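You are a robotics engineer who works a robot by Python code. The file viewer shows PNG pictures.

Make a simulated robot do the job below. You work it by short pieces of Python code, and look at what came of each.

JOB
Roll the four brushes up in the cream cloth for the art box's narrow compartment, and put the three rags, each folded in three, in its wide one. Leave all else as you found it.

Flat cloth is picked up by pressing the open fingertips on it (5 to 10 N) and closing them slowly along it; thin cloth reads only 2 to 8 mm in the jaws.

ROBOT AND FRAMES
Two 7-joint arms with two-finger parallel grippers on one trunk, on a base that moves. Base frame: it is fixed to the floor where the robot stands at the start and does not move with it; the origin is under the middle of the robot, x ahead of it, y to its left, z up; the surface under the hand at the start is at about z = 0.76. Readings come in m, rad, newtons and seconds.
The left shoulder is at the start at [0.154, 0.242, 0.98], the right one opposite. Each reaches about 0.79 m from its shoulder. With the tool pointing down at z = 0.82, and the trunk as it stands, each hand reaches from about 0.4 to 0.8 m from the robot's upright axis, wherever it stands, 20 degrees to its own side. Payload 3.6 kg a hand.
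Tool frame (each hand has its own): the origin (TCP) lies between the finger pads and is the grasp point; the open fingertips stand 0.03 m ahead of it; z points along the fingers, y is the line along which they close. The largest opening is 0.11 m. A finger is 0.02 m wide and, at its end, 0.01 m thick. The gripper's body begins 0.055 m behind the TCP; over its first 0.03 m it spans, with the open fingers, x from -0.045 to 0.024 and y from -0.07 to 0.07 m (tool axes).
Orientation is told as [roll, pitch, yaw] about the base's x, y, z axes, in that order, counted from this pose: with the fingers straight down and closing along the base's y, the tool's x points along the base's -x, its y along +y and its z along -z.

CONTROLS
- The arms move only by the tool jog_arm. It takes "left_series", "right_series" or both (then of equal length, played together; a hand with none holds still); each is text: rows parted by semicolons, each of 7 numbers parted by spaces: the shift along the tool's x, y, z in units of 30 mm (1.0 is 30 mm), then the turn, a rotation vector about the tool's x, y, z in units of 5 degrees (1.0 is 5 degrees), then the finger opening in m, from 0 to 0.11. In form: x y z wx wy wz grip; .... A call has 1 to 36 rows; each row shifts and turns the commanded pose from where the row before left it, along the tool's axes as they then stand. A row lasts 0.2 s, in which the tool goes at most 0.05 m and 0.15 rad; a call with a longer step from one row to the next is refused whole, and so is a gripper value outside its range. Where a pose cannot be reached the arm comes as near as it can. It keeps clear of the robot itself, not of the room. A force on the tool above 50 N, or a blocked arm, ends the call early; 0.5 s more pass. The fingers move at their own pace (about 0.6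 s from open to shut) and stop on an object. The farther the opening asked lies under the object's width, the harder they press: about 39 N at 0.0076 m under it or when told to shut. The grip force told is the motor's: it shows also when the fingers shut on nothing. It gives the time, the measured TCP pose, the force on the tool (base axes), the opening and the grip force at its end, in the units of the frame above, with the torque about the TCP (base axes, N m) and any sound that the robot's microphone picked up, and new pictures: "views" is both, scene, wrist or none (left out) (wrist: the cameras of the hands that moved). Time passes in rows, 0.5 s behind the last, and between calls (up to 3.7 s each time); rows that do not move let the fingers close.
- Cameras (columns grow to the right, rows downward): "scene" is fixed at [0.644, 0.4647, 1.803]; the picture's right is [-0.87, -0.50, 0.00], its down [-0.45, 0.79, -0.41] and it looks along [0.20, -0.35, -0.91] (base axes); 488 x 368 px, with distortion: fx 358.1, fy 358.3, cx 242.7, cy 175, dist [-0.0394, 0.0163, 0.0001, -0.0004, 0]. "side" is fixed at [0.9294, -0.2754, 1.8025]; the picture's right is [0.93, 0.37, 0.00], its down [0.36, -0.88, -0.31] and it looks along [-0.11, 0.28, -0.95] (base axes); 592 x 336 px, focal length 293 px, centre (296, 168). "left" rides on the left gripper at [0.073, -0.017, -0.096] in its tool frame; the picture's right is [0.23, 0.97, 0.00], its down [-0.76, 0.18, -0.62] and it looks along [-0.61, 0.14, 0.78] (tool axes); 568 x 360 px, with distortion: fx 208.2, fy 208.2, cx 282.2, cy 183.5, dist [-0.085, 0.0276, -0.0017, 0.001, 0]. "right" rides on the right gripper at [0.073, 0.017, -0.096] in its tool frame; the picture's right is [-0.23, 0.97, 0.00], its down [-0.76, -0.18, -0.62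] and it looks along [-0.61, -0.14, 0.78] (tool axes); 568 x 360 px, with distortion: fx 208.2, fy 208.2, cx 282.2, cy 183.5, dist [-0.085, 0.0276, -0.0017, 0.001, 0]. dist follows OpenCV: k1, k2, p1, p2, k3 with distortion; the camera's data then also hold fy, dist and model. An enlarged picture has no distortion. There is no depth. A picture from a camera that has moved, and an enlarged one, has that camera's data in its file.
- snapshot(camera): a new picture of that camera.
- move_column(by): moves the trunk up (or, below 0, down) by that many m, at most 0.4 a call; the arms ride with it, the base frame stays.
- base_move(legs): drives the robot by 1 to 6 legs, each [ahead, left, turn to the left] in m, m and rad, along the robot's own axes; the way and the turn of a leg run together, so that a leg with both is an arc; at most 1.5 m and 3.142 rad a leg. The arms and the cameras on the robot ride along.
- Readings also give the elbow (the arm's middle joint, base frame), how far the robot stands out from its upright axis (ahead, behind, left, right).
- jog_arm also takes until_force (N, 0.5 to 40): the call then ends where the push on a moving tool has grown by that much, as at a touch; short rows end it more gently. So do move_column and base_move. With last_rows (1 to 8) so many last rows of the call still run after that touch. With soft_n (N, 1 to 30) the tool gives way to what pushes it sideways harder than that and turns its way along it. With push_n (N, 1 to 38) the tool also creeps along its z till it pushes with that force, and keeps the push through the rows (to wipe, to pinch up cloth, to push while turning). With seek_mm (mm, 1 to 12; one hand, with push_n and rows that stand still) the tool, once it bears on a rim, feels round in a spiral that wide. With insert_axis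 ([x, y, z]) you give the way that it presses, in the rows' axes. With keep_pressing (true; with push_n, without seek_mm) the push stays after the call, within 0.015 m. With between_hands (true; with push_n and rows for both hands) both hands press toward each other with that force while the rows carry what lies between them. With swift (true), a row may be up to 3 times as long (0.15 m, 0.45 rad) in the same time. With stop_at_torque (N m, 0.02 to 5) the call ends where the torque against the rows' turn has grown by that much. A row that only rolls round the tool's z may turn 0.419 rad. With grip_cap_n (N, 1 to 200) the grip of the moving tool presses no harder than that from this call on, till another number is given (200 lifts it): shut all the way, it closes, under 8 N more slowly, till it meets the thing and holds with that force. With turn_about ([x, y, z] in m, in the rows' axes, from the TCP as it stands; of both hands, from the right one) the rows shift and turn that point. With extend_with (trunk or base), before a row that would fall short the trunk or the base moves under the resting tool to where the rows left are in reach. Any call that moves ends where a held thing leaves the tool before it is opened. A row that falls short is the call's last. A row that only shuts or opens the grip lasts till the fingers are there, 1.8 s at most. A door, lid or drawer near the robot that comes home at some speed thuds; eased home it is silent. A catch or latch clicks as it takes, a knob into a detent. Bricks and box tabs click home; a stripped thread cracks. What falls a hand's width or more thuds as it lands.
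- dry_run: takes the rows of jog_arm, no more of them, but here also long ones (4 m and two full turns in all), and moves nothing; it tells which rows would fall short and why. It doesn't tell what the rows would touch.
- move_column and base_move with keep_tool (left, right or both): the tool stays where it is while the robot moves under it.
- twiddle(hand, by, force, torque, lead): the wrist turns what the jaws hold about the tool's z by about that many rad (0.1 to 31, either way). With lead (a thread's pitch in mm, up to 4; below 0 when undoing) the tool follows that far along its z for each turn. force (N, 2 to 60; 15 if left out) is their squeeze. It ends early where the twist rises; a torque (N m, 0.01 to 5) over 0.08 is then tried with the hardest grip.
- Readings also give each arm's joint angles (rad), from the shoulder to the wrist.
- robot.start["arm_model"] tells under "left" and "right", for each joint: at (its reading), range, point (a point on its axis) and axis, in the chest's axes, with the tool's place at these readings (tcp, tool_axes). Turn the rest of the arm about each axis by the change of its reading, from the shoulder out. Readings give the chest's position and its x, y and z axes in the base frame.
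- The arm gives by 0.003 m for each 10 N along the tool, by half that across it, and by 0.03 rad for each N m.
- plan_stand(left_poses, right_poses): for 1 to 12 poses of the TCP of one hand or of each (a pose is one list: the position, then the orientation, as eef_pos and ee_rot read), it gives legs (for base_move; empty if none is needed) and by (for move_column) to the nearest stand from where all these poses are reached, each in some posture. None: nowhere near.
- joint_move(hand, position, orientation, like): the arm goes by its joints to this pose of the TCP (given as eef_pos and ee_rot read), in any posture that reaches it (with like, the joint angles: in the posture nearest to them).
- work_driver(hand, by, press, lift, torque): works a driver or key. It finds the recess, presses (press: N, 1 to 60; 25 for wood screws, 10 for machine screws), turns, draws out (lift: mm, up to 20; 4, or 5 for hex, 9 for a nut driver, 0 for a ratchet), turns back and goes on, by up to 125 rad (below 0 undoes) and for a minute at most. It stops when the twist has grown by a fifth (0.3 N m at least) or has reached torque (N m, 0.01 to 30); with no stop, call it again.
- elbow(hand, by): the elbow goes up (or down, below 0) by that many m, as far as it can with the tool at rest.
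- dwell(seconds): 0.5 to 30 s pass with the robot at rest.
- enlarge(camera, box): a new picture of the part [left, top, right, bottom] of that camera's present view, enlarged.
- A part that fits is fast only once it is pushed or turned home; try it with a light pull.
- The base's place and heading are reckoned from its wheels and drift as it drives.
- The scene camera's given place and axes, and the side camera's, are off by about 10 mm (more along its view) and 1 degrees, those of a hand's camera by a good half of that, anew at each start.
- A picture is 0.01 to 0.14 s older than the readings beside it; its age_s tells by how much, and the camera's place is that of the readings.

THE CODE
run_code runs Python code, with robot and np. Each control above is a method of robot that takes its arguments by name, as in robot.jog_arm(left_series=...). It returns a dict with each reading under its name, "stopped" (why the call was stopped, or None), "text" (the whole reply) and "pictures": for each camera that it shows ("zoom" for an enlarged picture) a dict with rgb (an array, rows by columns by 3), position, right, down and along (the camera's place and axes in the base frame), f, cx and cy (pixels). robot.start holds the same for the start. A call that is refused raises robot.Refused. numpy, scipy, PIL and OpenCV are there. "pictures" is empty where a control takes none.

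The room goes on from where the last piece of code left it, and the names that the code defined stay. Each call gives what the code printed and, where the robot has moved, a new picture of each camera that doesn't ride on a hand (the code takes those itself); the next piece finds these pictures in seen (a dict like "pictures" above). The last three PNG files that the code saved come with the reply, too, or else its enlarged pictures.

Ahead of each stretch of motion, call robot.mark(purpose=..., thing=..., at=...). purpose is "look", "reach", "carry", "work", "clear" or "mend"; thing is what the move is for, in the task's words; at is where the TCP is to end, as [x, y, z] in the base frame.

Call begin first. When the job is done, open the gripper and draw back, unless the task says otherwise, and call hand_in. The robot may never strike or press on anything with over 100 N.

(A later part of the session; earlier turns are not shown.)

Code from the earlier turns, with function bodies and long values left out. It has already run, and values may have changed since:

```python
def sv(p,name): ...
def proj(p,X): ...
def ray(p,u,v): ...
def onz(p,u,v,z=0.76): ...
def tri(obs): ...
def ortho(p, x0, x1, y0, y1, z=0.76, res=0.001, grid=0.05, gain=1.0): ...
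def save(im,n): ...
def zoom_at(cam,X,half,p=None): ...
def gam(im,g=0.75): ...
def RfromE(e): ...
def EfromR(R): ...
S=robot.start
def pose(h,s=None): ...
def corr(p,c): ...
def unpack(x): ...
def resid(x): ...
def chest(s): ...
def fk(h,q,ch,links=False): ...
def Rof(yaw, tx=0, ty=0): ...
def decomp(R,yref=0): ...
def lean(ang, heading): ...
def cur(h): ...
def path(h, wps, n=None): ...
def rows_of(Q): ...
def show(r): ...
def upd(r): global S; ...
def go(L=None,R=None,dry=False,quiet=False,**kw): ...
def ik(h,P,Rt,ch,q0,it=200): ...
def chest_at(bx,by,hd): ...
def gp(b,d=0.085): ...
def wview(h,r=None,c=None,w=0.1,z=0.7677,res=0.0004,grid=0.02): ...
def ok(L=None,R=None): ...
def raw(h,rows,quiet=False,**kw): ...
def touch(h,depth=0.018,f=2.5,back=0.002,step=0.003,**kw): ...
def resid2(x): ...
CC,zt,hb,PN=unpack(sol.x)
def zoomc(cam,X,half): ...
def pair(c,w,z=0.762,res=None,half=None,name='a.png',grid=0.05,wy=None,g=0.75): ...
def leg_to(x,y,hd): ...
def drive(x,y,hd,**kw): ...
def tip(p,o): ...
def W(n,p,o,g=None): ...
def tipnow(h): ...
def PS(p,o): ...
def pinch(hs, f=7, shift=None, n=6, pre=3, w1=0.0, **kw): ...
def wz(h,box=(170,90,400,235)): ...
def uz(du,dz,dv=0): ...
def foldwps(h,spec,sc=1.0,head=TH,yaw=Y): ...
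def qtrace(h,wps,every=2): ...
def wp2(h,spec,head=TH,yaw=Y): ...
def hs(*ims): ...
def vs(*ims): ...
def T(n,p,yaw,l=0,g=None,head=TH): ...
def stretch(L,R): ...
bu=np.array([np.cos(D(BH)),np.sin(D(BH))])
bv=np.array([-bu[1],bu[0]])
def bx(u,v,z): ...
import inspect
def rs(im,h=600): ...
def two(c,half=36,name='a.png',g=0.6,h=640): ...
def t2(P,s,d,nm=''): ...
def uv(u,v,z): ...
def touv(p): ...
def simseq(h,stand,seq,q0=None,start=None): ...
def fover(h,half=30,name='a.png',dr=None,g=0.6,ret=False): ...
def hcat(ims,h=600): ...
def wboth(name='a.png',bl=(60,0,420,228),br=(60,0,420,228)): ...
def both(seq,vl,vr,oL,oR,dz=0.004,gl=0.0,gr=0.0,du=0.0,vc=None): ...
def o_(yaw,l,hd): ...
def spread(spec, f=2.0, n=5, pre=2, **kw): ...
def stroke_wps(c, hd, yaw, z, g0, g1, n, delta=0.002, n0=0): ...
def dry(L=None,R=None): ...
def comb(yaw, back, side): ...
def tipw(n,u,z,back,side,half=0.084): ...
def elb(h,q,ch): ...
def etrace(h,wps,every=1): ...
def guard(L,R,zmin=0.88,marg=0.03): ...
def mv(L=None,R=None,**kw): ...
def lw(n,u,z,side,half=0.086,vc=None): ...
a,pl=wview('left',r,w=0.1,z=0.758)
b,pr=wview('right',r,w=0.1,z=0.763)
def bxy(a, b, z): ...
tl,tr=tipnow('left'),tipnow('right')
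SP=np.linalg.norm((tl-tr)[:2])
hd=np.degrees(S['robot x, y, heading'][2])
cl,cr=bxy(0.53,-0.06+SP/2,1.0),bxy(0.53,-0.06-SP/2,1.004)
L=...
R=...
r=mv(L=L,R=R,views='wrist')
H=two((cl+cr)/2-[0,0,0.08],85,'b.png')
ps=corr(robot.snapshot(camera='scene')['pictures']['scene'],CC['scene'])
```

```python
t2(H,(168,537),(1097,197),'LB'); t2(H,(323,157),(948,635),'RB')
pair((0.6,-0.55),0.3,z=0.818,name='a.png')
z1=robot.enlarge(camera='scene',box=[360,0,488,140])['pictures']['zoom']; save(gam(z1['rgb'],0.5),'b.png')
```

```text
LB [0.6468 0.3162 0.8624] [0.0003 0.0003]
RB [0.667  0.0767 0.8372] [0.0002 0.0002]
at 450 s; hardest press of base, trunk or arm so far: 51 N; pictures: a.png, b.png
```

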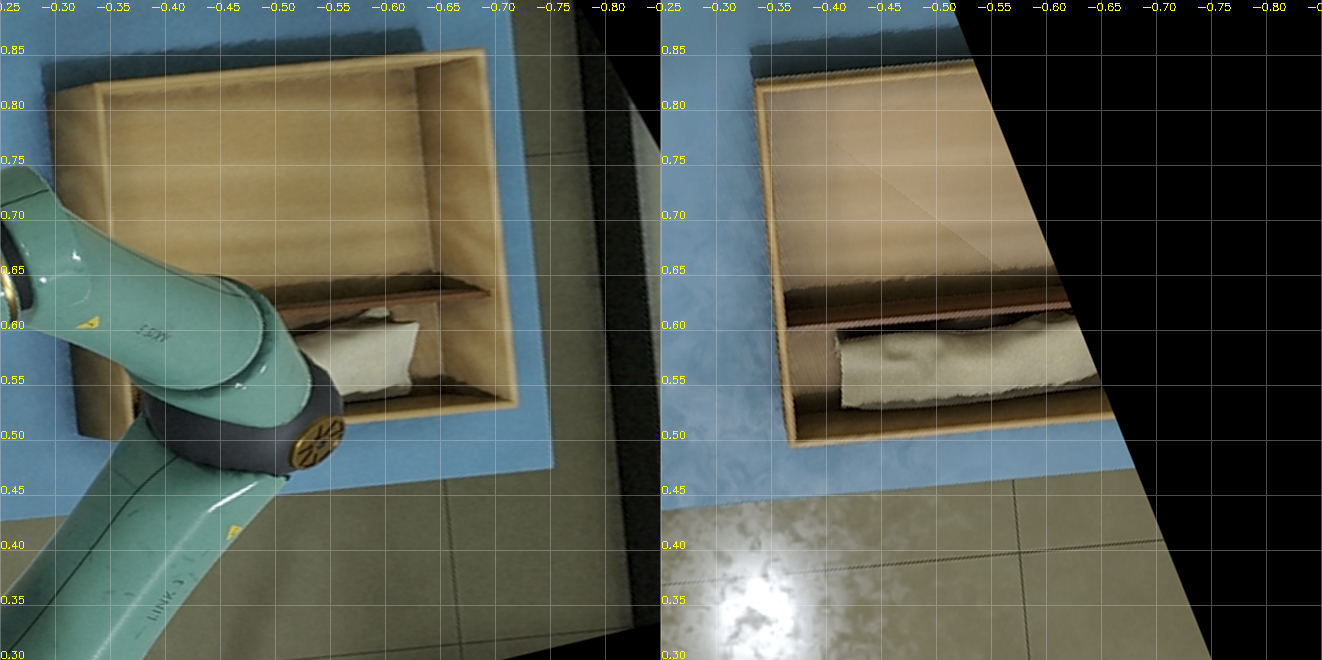

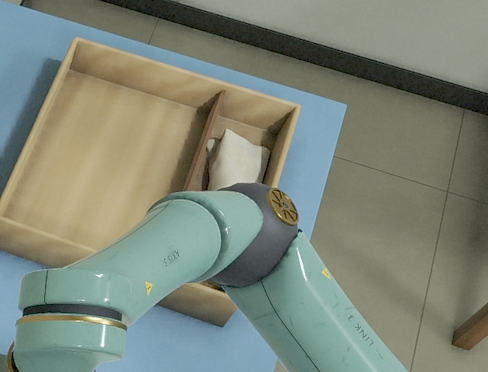

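```python
print(onz(ps,479,129,0.0))
pl=corr(r['pictures']['left'],np.zeros(6)); print(onz(pl,131,193,0.0))
zl=robot.enlarge(camera='left',box=[0,150,200,300])['pictures']['zoom']; save(gam(zl['rgb'],0.5),'a.png')
print(S['left_elbow'],S['right_elbow'],S['stands out'])
```

```text
[-0.0449 -1.171   0.    ]
[-0.0875 -1.262   0.    ]
[0.4459, 0.5482, 1.122] [0.5649, -0.1911, 1.1022] [0.59, 0.32, 0.4, 0.49]
at 450 s; hardest press of base, trunk or arm so far: 51 N; pictures: a.png
```

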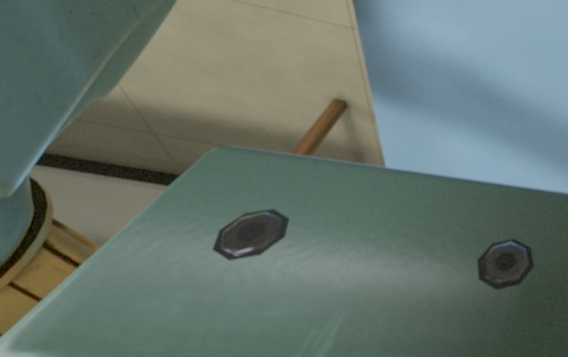

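```python
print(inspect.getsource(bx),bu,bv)
tb=uv(0.10,-0.525,0)
robot.mark(purpose='carry',thing='pink rag',at=bx(0.63,-0.59,1.03).tolist())
r=drive(tb[0],tb[1],5.5)
print(tipnow('left'),tipnow('right'),touv(tipnow('left')),touv(tipnow('right')))
a,pl=wview('left',c=(0.68,-0.45),w=0.2,z=0.818,res=0.0007,grid=0.05); b,pr=wview('right',c=(0.70,-0.6),w=0.2,z=0.818,res=0.0007,grid=0.05)
save(hcat([a,b]),'a.png'); save(gam(np.hstack([pl['rgb'],pr['rgb']])),'b.png')
```

```text
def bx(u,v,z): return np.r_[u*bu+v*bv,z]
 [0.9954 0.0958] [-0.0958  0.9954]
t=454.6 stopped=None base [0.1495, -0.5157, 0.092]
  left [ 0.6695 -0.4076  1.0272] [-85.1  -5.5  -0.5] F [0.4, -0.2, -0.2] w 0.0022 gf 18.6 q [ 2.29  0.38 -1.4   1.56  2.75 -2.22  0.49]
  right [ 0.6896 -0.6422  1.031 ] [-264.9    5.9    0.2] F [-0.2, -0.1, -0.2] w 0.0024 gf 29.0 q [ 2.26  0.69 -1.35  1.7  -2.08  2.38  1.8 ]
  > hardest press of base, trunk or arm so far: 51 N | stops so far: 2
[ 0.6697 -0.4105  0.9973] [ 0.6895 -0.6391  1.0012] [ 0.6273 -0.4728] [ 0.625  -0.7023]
at 456 s; hardest press of base, trunk or arm so far: 51 N; pictures: scene, side, a.png, b.png
```

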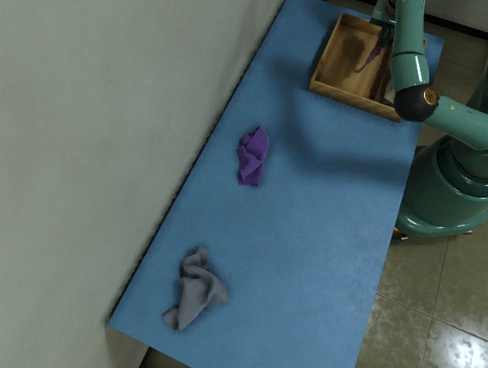

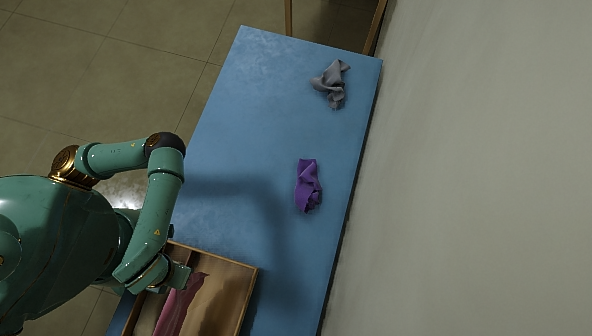

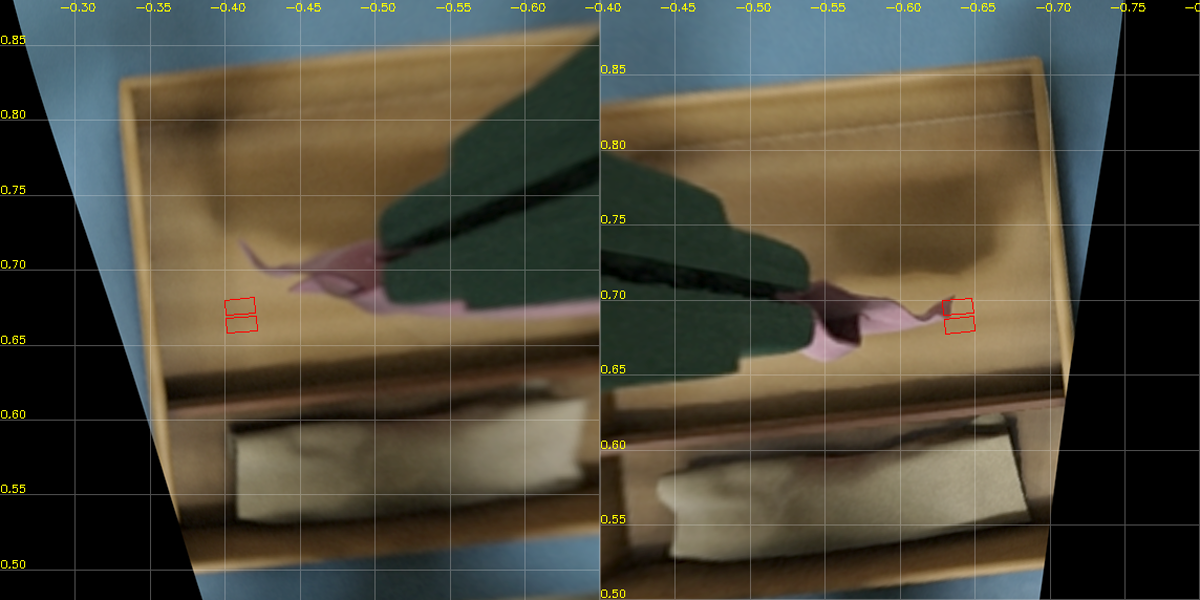

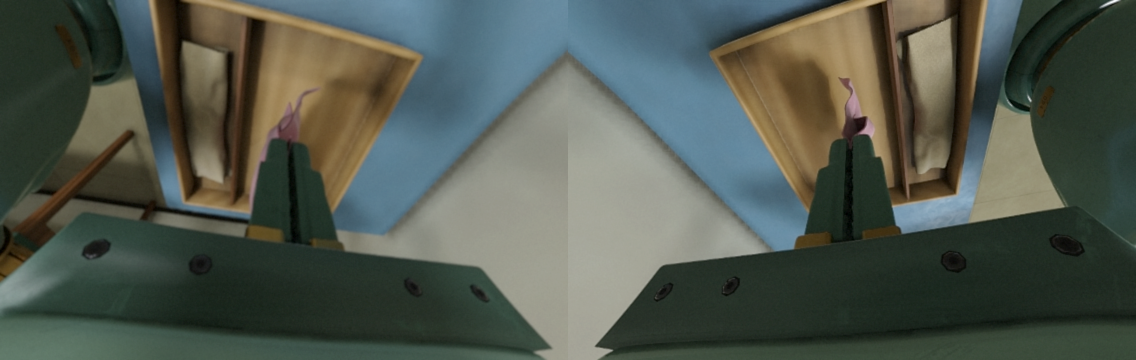

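```python
FL_,FR_=0.766,0.770; VB=-0.588; DU=0.003
def bw(n,u,h,fw=0,side=4,g=0.0,half=None,vb=None):
    half=SP/2 if half is None else half; vb=VB if vb is None else vb
    oL=(-84.5,*(np.array(lean(side,-84.5))+lean(fw,5.5))); oR=(-264.5,*(np.array(lean(side,95.5))+lean(fw,5.5)))
    return W(n,bx(u+DU,vb+half,FL_+h),oL,g),W(n,bx(u+DU,vb-half,FR_+h),oR,g)
def run(ws,**kw): return mv(L=[w[0] for w in ws],R=[w[1] for w in ws],**kw)
robot.mark(purpose='work',thing='pink rag',at=bx(0.785,VB,0.90).tolist())
r=run([bw(4,0.605,0.18,0,5),bw(7,0.625,0.142,2),bw(12,0.70,0.115,6),bw(18,0.783,0.10,10)],views='wrist')
def boxview(r=None,z=0.768,name='a.png',c=(0.73,-0.52),w=0.14):
    a,pl=wview('left',r,c=(c[0],c[1]+0.08),w=w,z=z,res=0.0005); b,pr=wview('right',r,c=(c[0]+0.015,c[1]-0.08),w=w,z=z+0.004,res=0.0005)
    save(hcat([a,b]),name)
save(gam(np.hstack([r['pictures']['left']['rgb'],r['pictures']['right']['rgb']])),'a.png'); pair((0.73,-0.52),0.18,z=0.768,name='b.png')
```

```text
t=459.9 stopped=None base [0.1495, -0.5154, 0.094]
  left [ 0.8222 -0.3939  0.8953] [-84.7  -3.  -10.2] F [0.3, -0.2, -0.1] w 0.0022 gf 18.2 q [ 1.9   0.2  -1.28  1.12  2.02 -2.04  0.01]
  right [ 0.8451 -0.6264  0.8997] [-264.4    5.    -9.5] F [-0.1, 0.3, -0.3] w 0.0024 gf 28.4 q [ 1.98  0.5  -1.42  1.27 -2.27  1.94  1.7 ]
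  > left joints allow a turn about the tool's z of: [3.142, -3.491] | right joints allow a turn about the tool's z of: [1.571, -4.712] | hardest press of base, trunk or arm so far: 51 N | stops so far: 2
at 460 s; hardest press of base, trunk or arm so far: 51 N; pictures: scene, side, a.png, b.png
```

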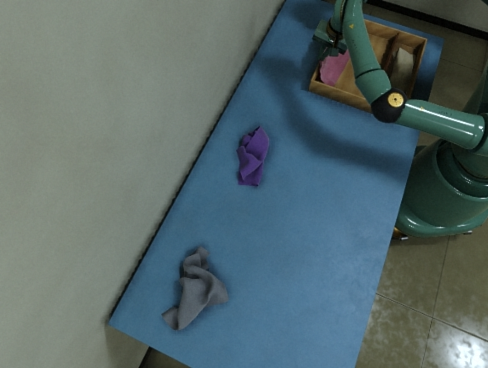

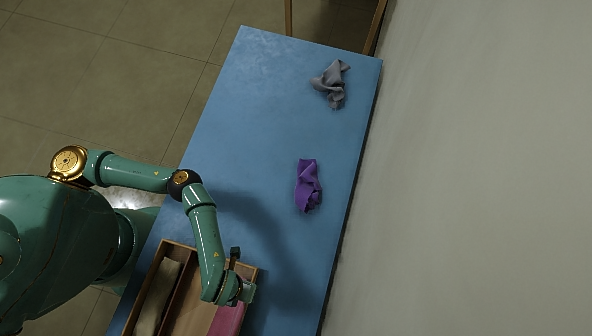

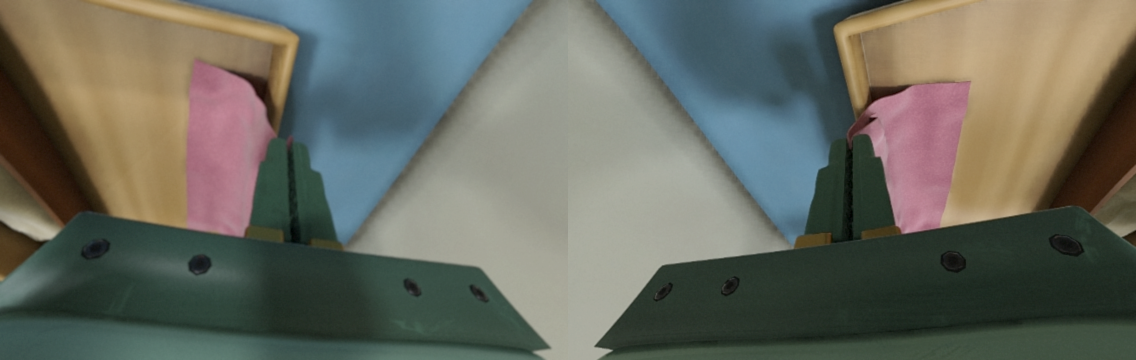

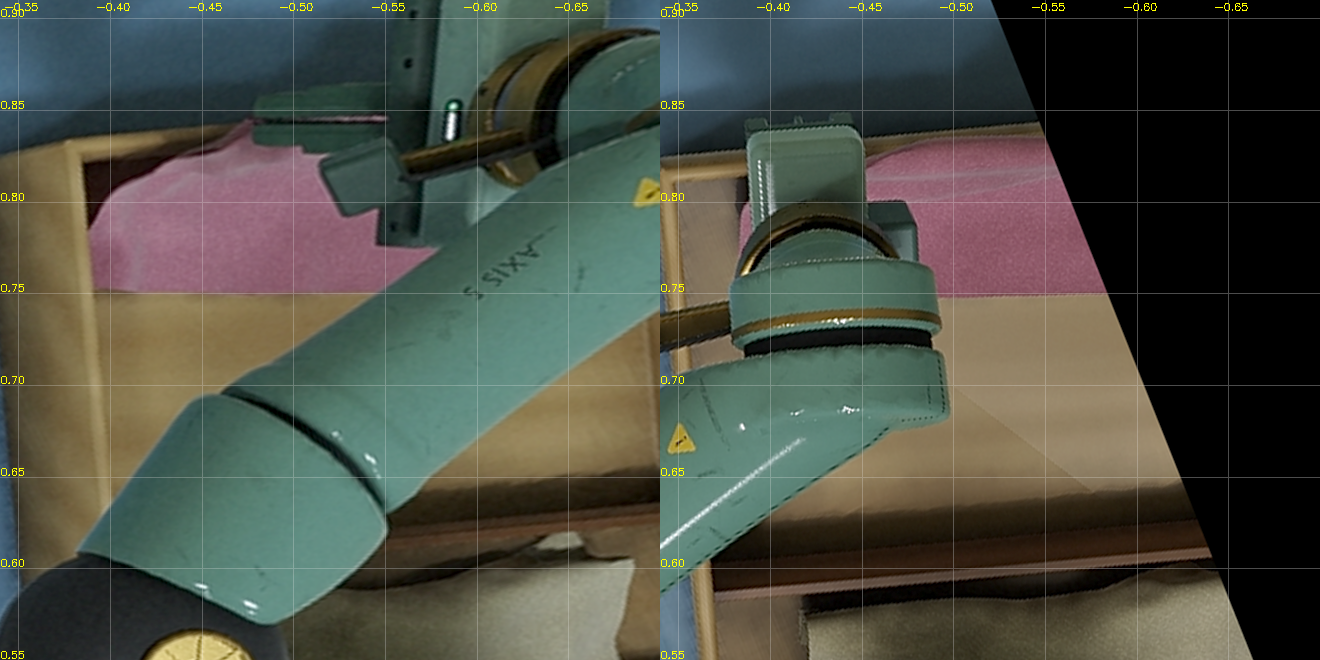

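```python
zl,zr=wboth('a.png',(170,40,350,160),(250,50,430,170))
H=two(bx(0.755,-0.47,0.82),28,'b.png',g=0.55); boxview(name='c.png',c=(0.77,-0.52),w=0.11)
```

```text
at 460 s; hardest press of base, trunk or arm so far: 51 N; pictures: a.png, b.png, c.png
```

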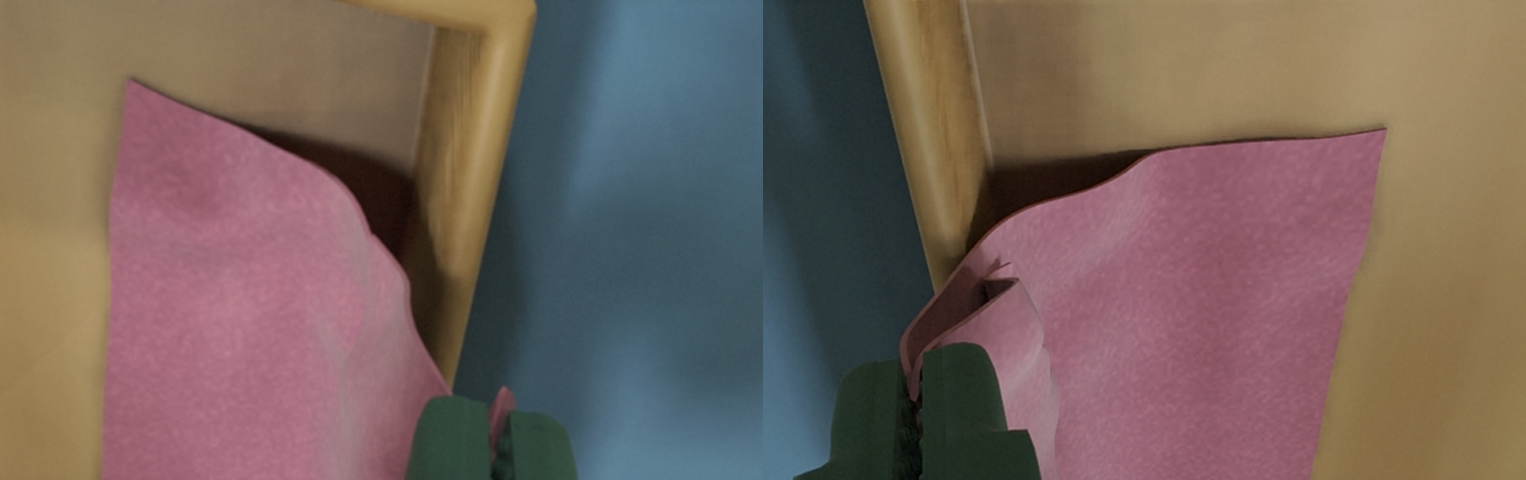

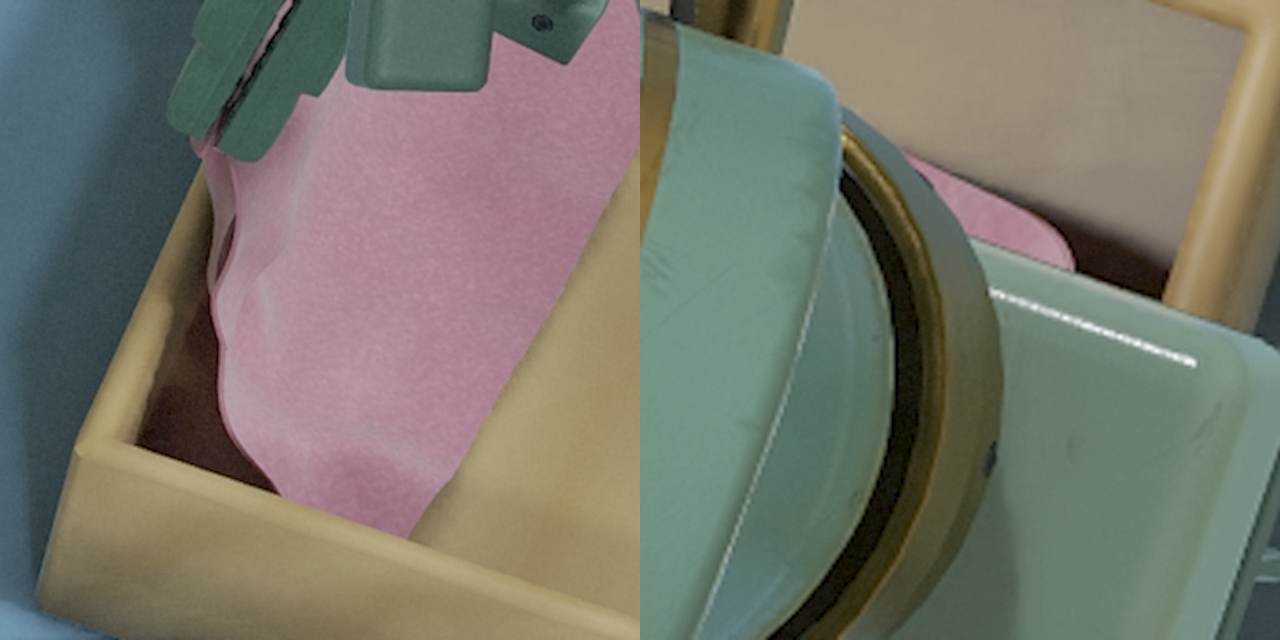

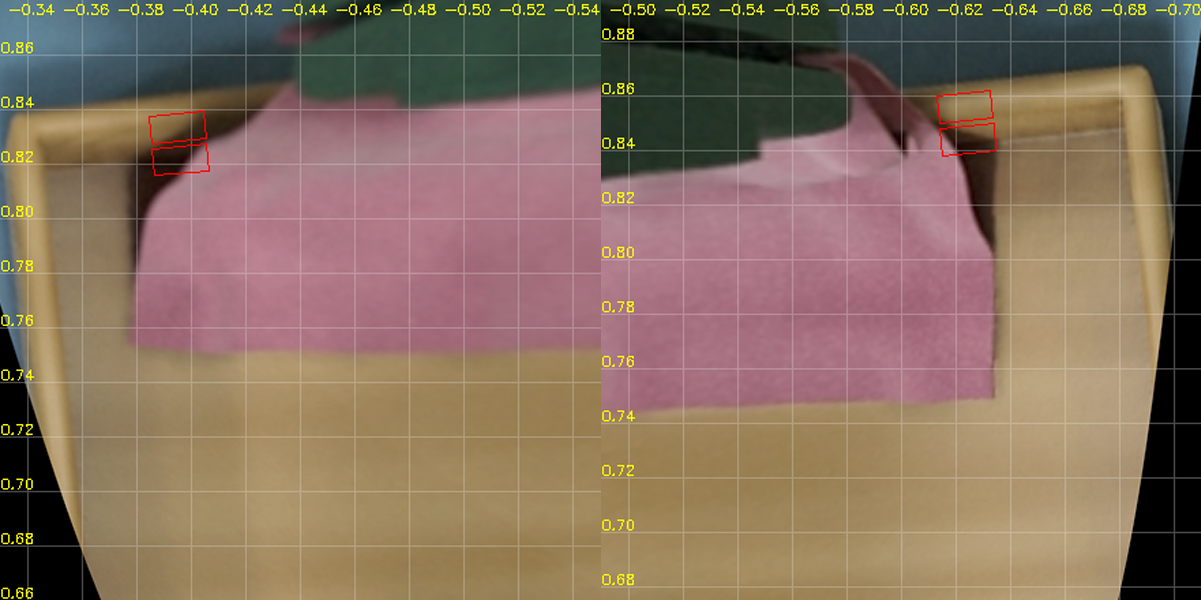

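```python
def bw2(n,ul,ur,h,fw=0,side=3,g=0.0):
    return bw(n,ul,h,fw,side,g)[0],bw(n,ur,h,fw,side,g)[1]
robot.mark(purpose='work',thing='pink rag',at=bx(0.705,VB,0.812).tolist())
r=run([bw2(3,0.768,0.768,0.074,10),bw2(5,0.760,0.760,0.062,10),bw2(8,0.738,0.735,0.052,11),bw2(11,0.720,0.714,0.035,13),bw2(14,0.712,0.704,0.016,14)],views='wrist')
zl,zr=wboth('a.png',(170,20,430,190),(170,20,430,190)); H=two(bx(0.735,-0.48,0.785),36,'b.png',g=0.55); boxview(r,name='c.png',c=(0.77,-0.52),w=0.11,z=0.775)
```

```text
t=463.1 stopped=None base [0.1495, -0.5154, 0.094]
  left [ 0.7501 -0.4017  0.8111] [-84.2  -1.7 -14. ] F [0.2, -0.7, 0.2] w 0.0022 gf 18.4 q [ 1.74  0.37 -1.38  1.62  1.82 -1.91  0.27]
  right [ 0.7643 -0.6348  0.8145] [-264.4    4.3  -13.7] F [-0.2, 0.7, 0.0] w 0.0024 gf 29.0 q [ 1.76  0.71 -1.4   1.8  -2.43  1.81  2.07]
  > left joints allow a turn about the tool's z of: [3.316, -2.793] | right joints allow a turn about the tool's z of: [1.222, -5.411] | hardest press of base, trunk or arm so far: 51 N | stops so far: 2
at 463 s; hardest press of base, trunk or arm so far: 51 N; pictures: scene, side, a.png, b.png, c.png
```

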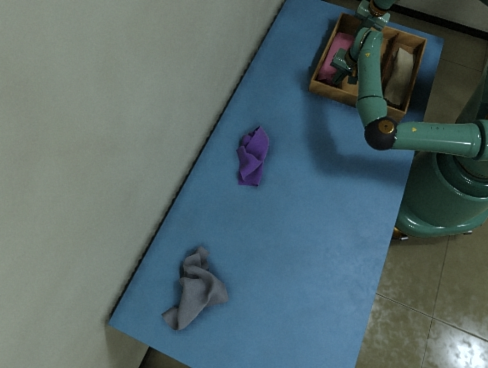

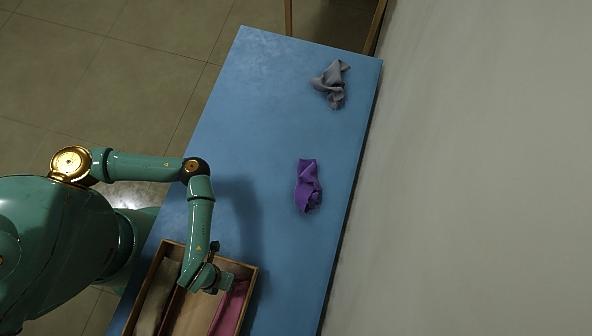

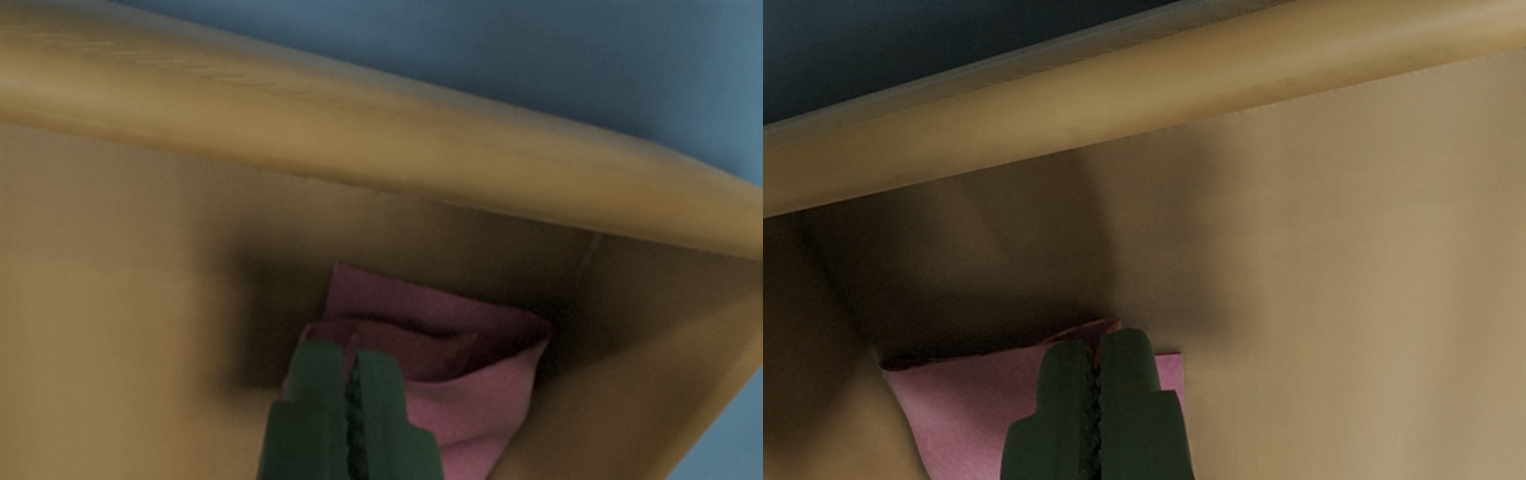

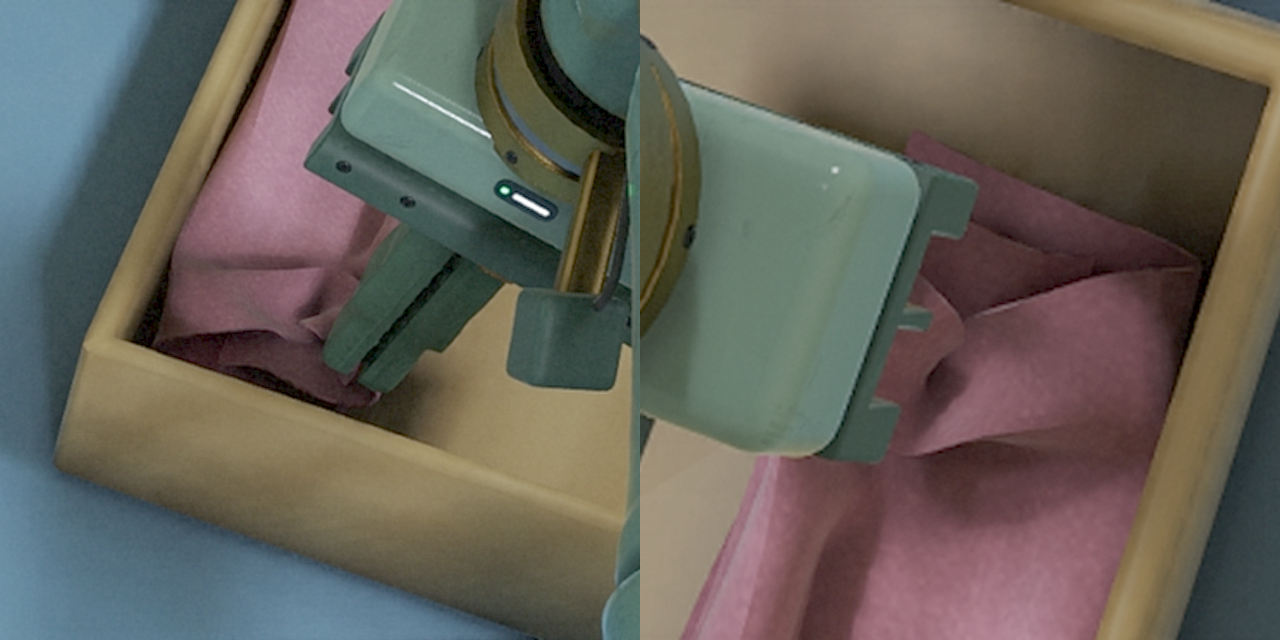

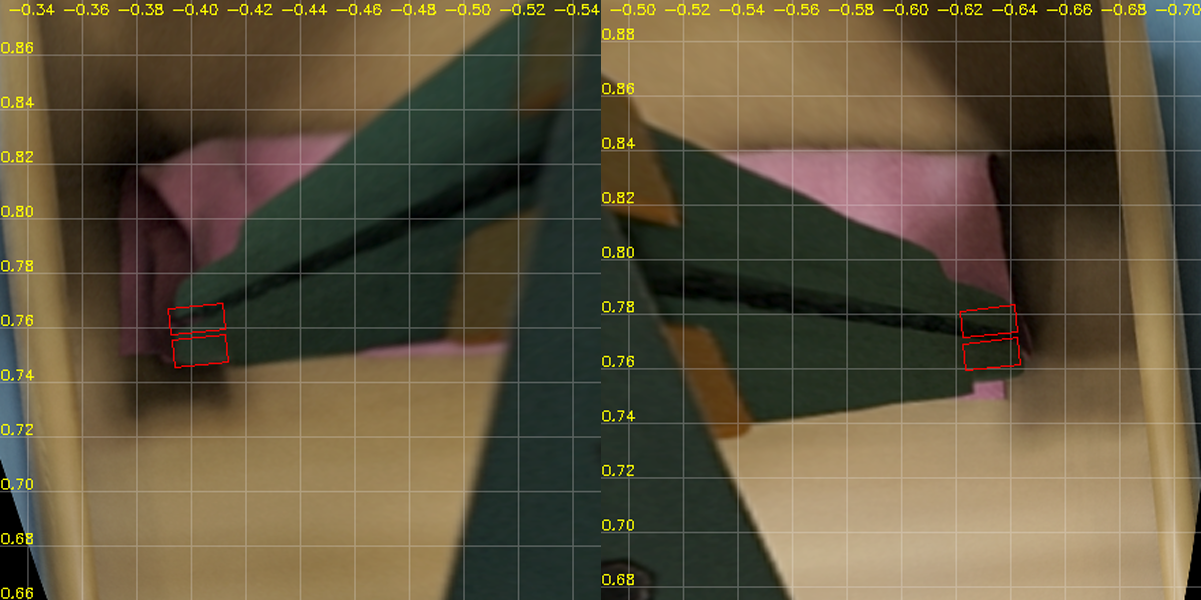

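```python
robot.mark(purpose='clear',thing='pink rag',at=bx(0.66,VB,0.90).tolist())
r=run([bw2(1,0.711,0.703,0.016,14,3,0.016),bw2(2,0.709,0.701,0.016,14,3,0.016),bw2(5,0.686,0.678,0.019,14,3,0.016),bw2(8,0.672,0.668,0.06,10,3,0.02),bw2(11,0.655,0.655,0.11,4,0,0.03)],views='wrist')
zl,zr=wboth('a.png',(200,20,500,210),(70,20,370,210)); H=two(bx(0.735,-0.56,0.775),52,'b.png',g=0.55); boxview(r,name='c.png',c=(0.77,-0.52),w=0.11,z=0.775)
```

```text
t=466.2 stopped=None base [0.1495, -0.5154, 0.094]
  left [ 0.6972 -0.4071  0.9053] [-84.9   0.5  -4.1] F [0.1, -0.4, -0.1] w 0.0311 gf 0.0 q [ 2.04  0.36 -1.45  1.66  2.35 -2.1   0.45]
  right [ 0.7202 -0.6364  0.9098] [-264.5    0.5   -4. ] F [0.0, 0.0, -0.1] w 0.0284 gf 0.0 q [ 2.02  0.68 -1.42  1.8  -2.26  2.15  1.94]
  > left joints allow a turn about the tool's z of: [4.014, -3.316] | right joints allow a turn about the tool's z of: [1.396, -5.061] | hardest press of base, trunk or arm so far: 51 N | stops so far: 2
at 466 s; hardest press of base, trunk or arm so far: 51 N; pictures: scene, side, a.png, b.png, c.png
```

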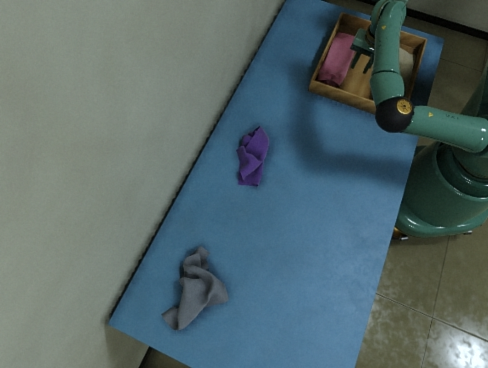

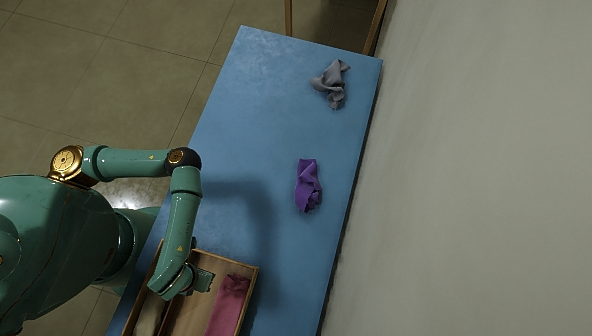

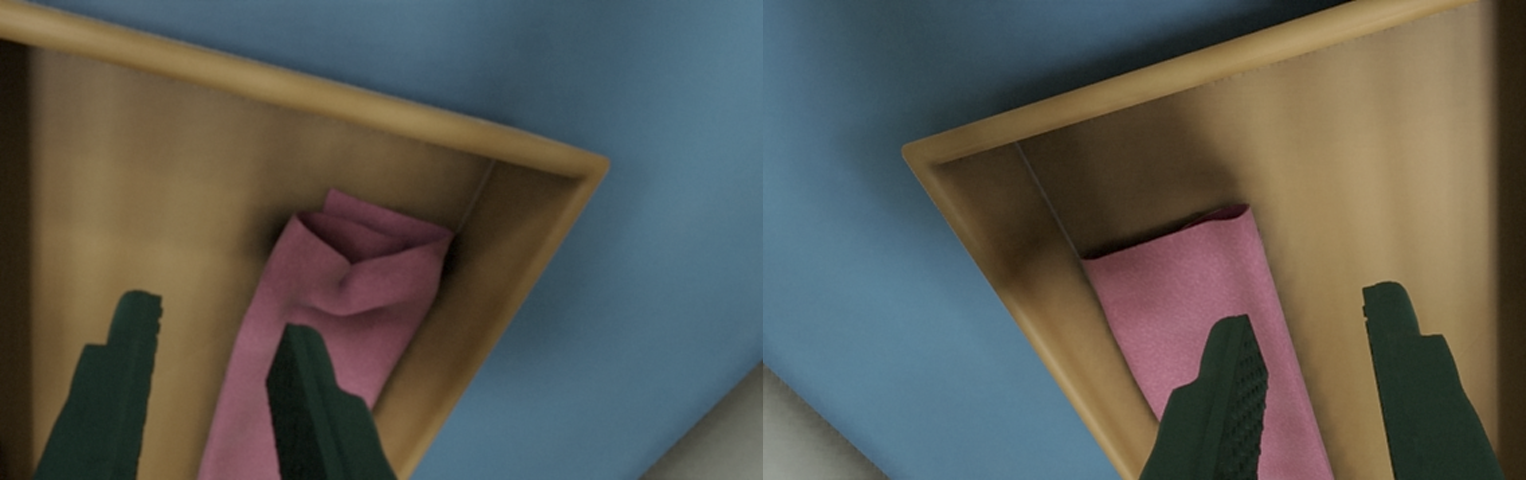

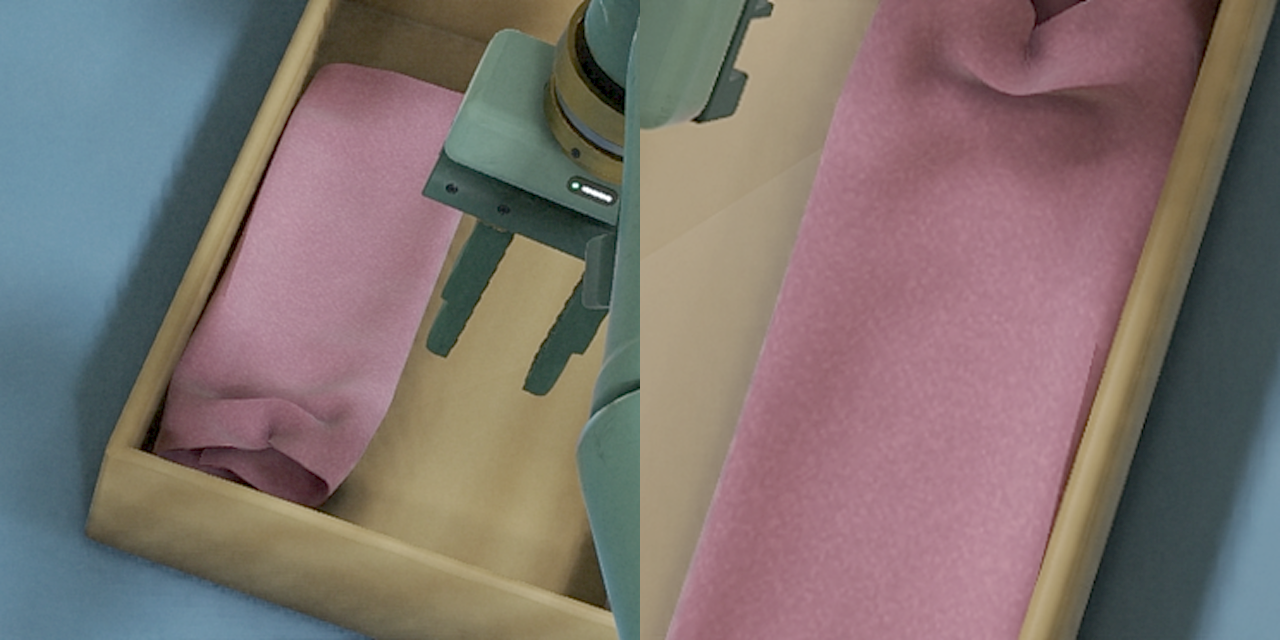

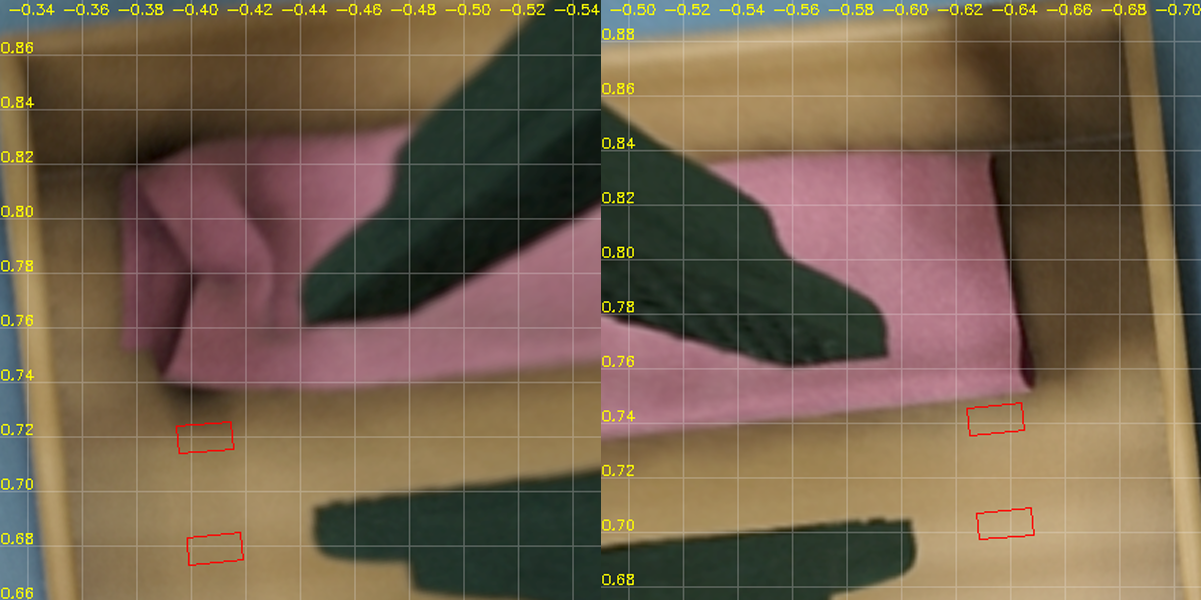

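```python
PU=two([0.895,0.02,0.775],26,'a.png',g=0.55); pair((0.875,0.0),0.125,name='b.png',grid=0.02,z=0.775,g=0.6)
```

```text
at 466 s; hardest press of base, trunk or arm so far: 51 N; pictures: a.png, b.png
```

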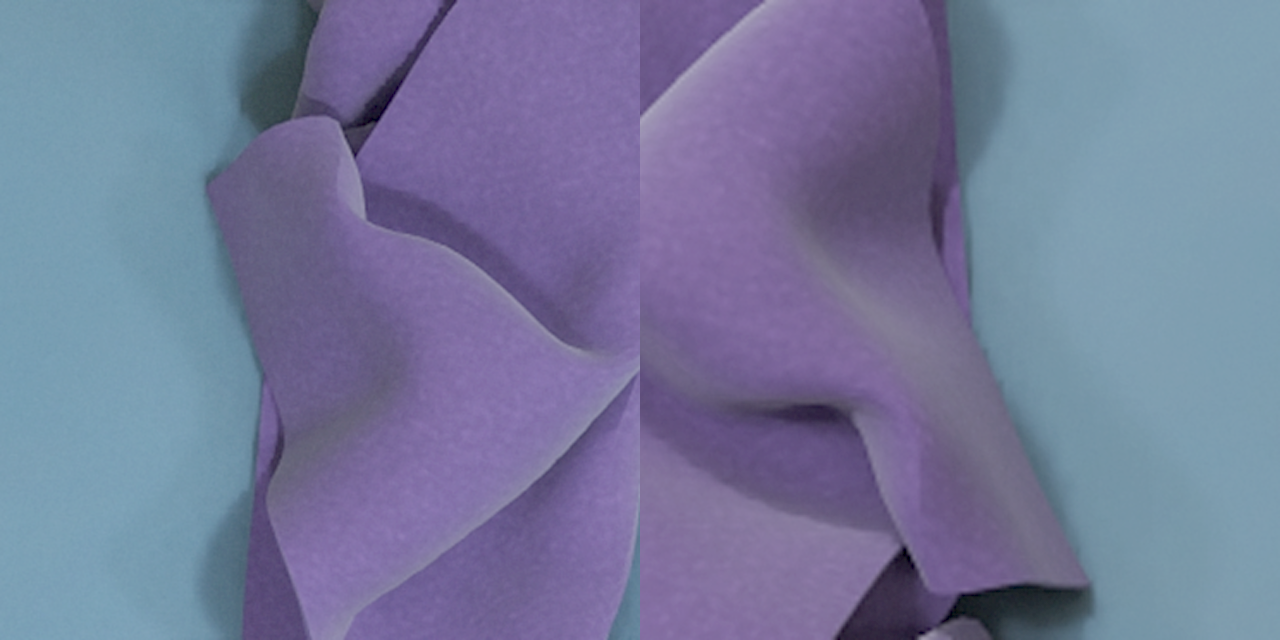

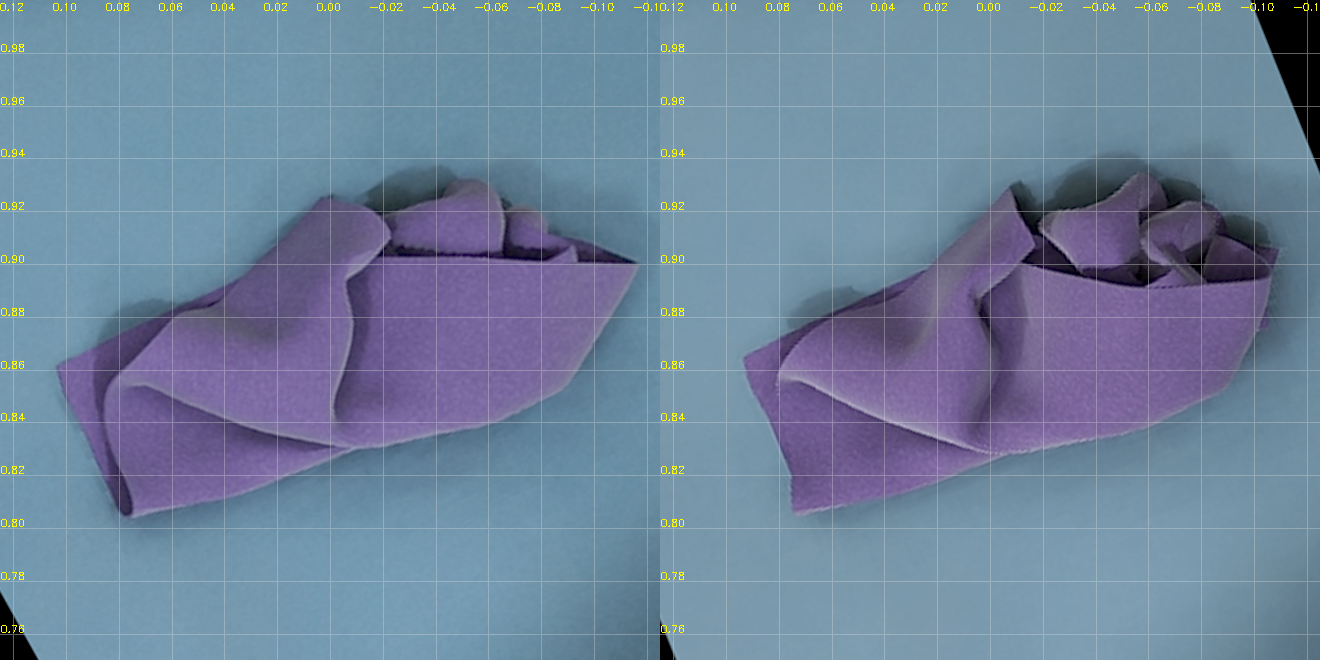

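```python
PB=np.array([0.910,0.0156]); oB=(-141,*lean(18,39))
robot.mark(purpose='reach',thing='purple rag',at=[0.903,0.01,0.79])
r=drive(0.12,0.05,8)
print(tipnow('left'),tipnow('right'))
R=[W(6,(0.79,-0.03,0.885),(-215,*lean(8,39)),0.034),W(16,(PB[0]-0.006,PB[1]-0.004,0.822),oB,0.034)]
L=[W(12,(0.64,0.25,0.88),(-84,0,0),0.034)]
r=mv(L=L,R=R,views='wrist'); print(S['left_elbow'],S['right_elbow'])
b,pr=wview('right',r,c=(0.91,0.01),w=0.06,z=0.763,res=0.0002)
save(hcat([b,wz('right')]),'a.png'); fr=fover('right',36,'b.png',dr=np.zeros(3))
```

```text
t=469.5 stopped=None base [0.1201, 0.0519, 0.139]
  left [0.6645 0.1853 0.9055] [-82.2   0.7  -4. ] F [-0.1, -0.2, -0.1] w 0.0311 gf 0.0 q [ 2.04  0.36 -1.45  1.66  2.35 -2.1   0.45]
  right [ 0.6983 -0.0425  0.9099] [-262.     0.6   -4. ] F [-0.2, -0.4, -0.3] w 0.0284 gf 0.1 q [ 2.02  0.68 -1.42  1.8  -2.26  2.15  1.94]
  > hardest press of base, trunk or arm so far: 51 N | stops so far: 2
[0.6666 0.1856 0.8756] [ 0.7004 -0.0422  0.88  ]
t=473.6 stopped=None base [0.1202, 0.0515, 0.139]
  left [0.6397 0.2502 0.9104] [-84.1  -0.1  -0.3] F [0.1, -0.2, 0.0] w 0.034 gf 0.0 q [ 2.05  0.56 -1.45  1.78  2.46 -2.14  0.37]
  right [0.897  0.0064 0.8506] [-140.6   11.4  -13.8] F [0.2, 0.0, -0.1] w 0.0343 gf 0.0 q [ 1.96  0.29 -1.58  0.82 -1.98  1.53 -0.47]
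  > left joints allow a turn about the tool's z of: [3.84, -3.491] | right joints allow a turn about the tool's z of: [3.665, -2.443] | hardest press of base, trunk or arm so far: 51 N | stops so far: 2
[0.4839, 0.49, 1.0511] [0.6069, -0.1849, 1.0231]
at 474 s; hardest press of base, trunk or arm so far: 51 N; pictures: scene, side, a.png, b.png
```

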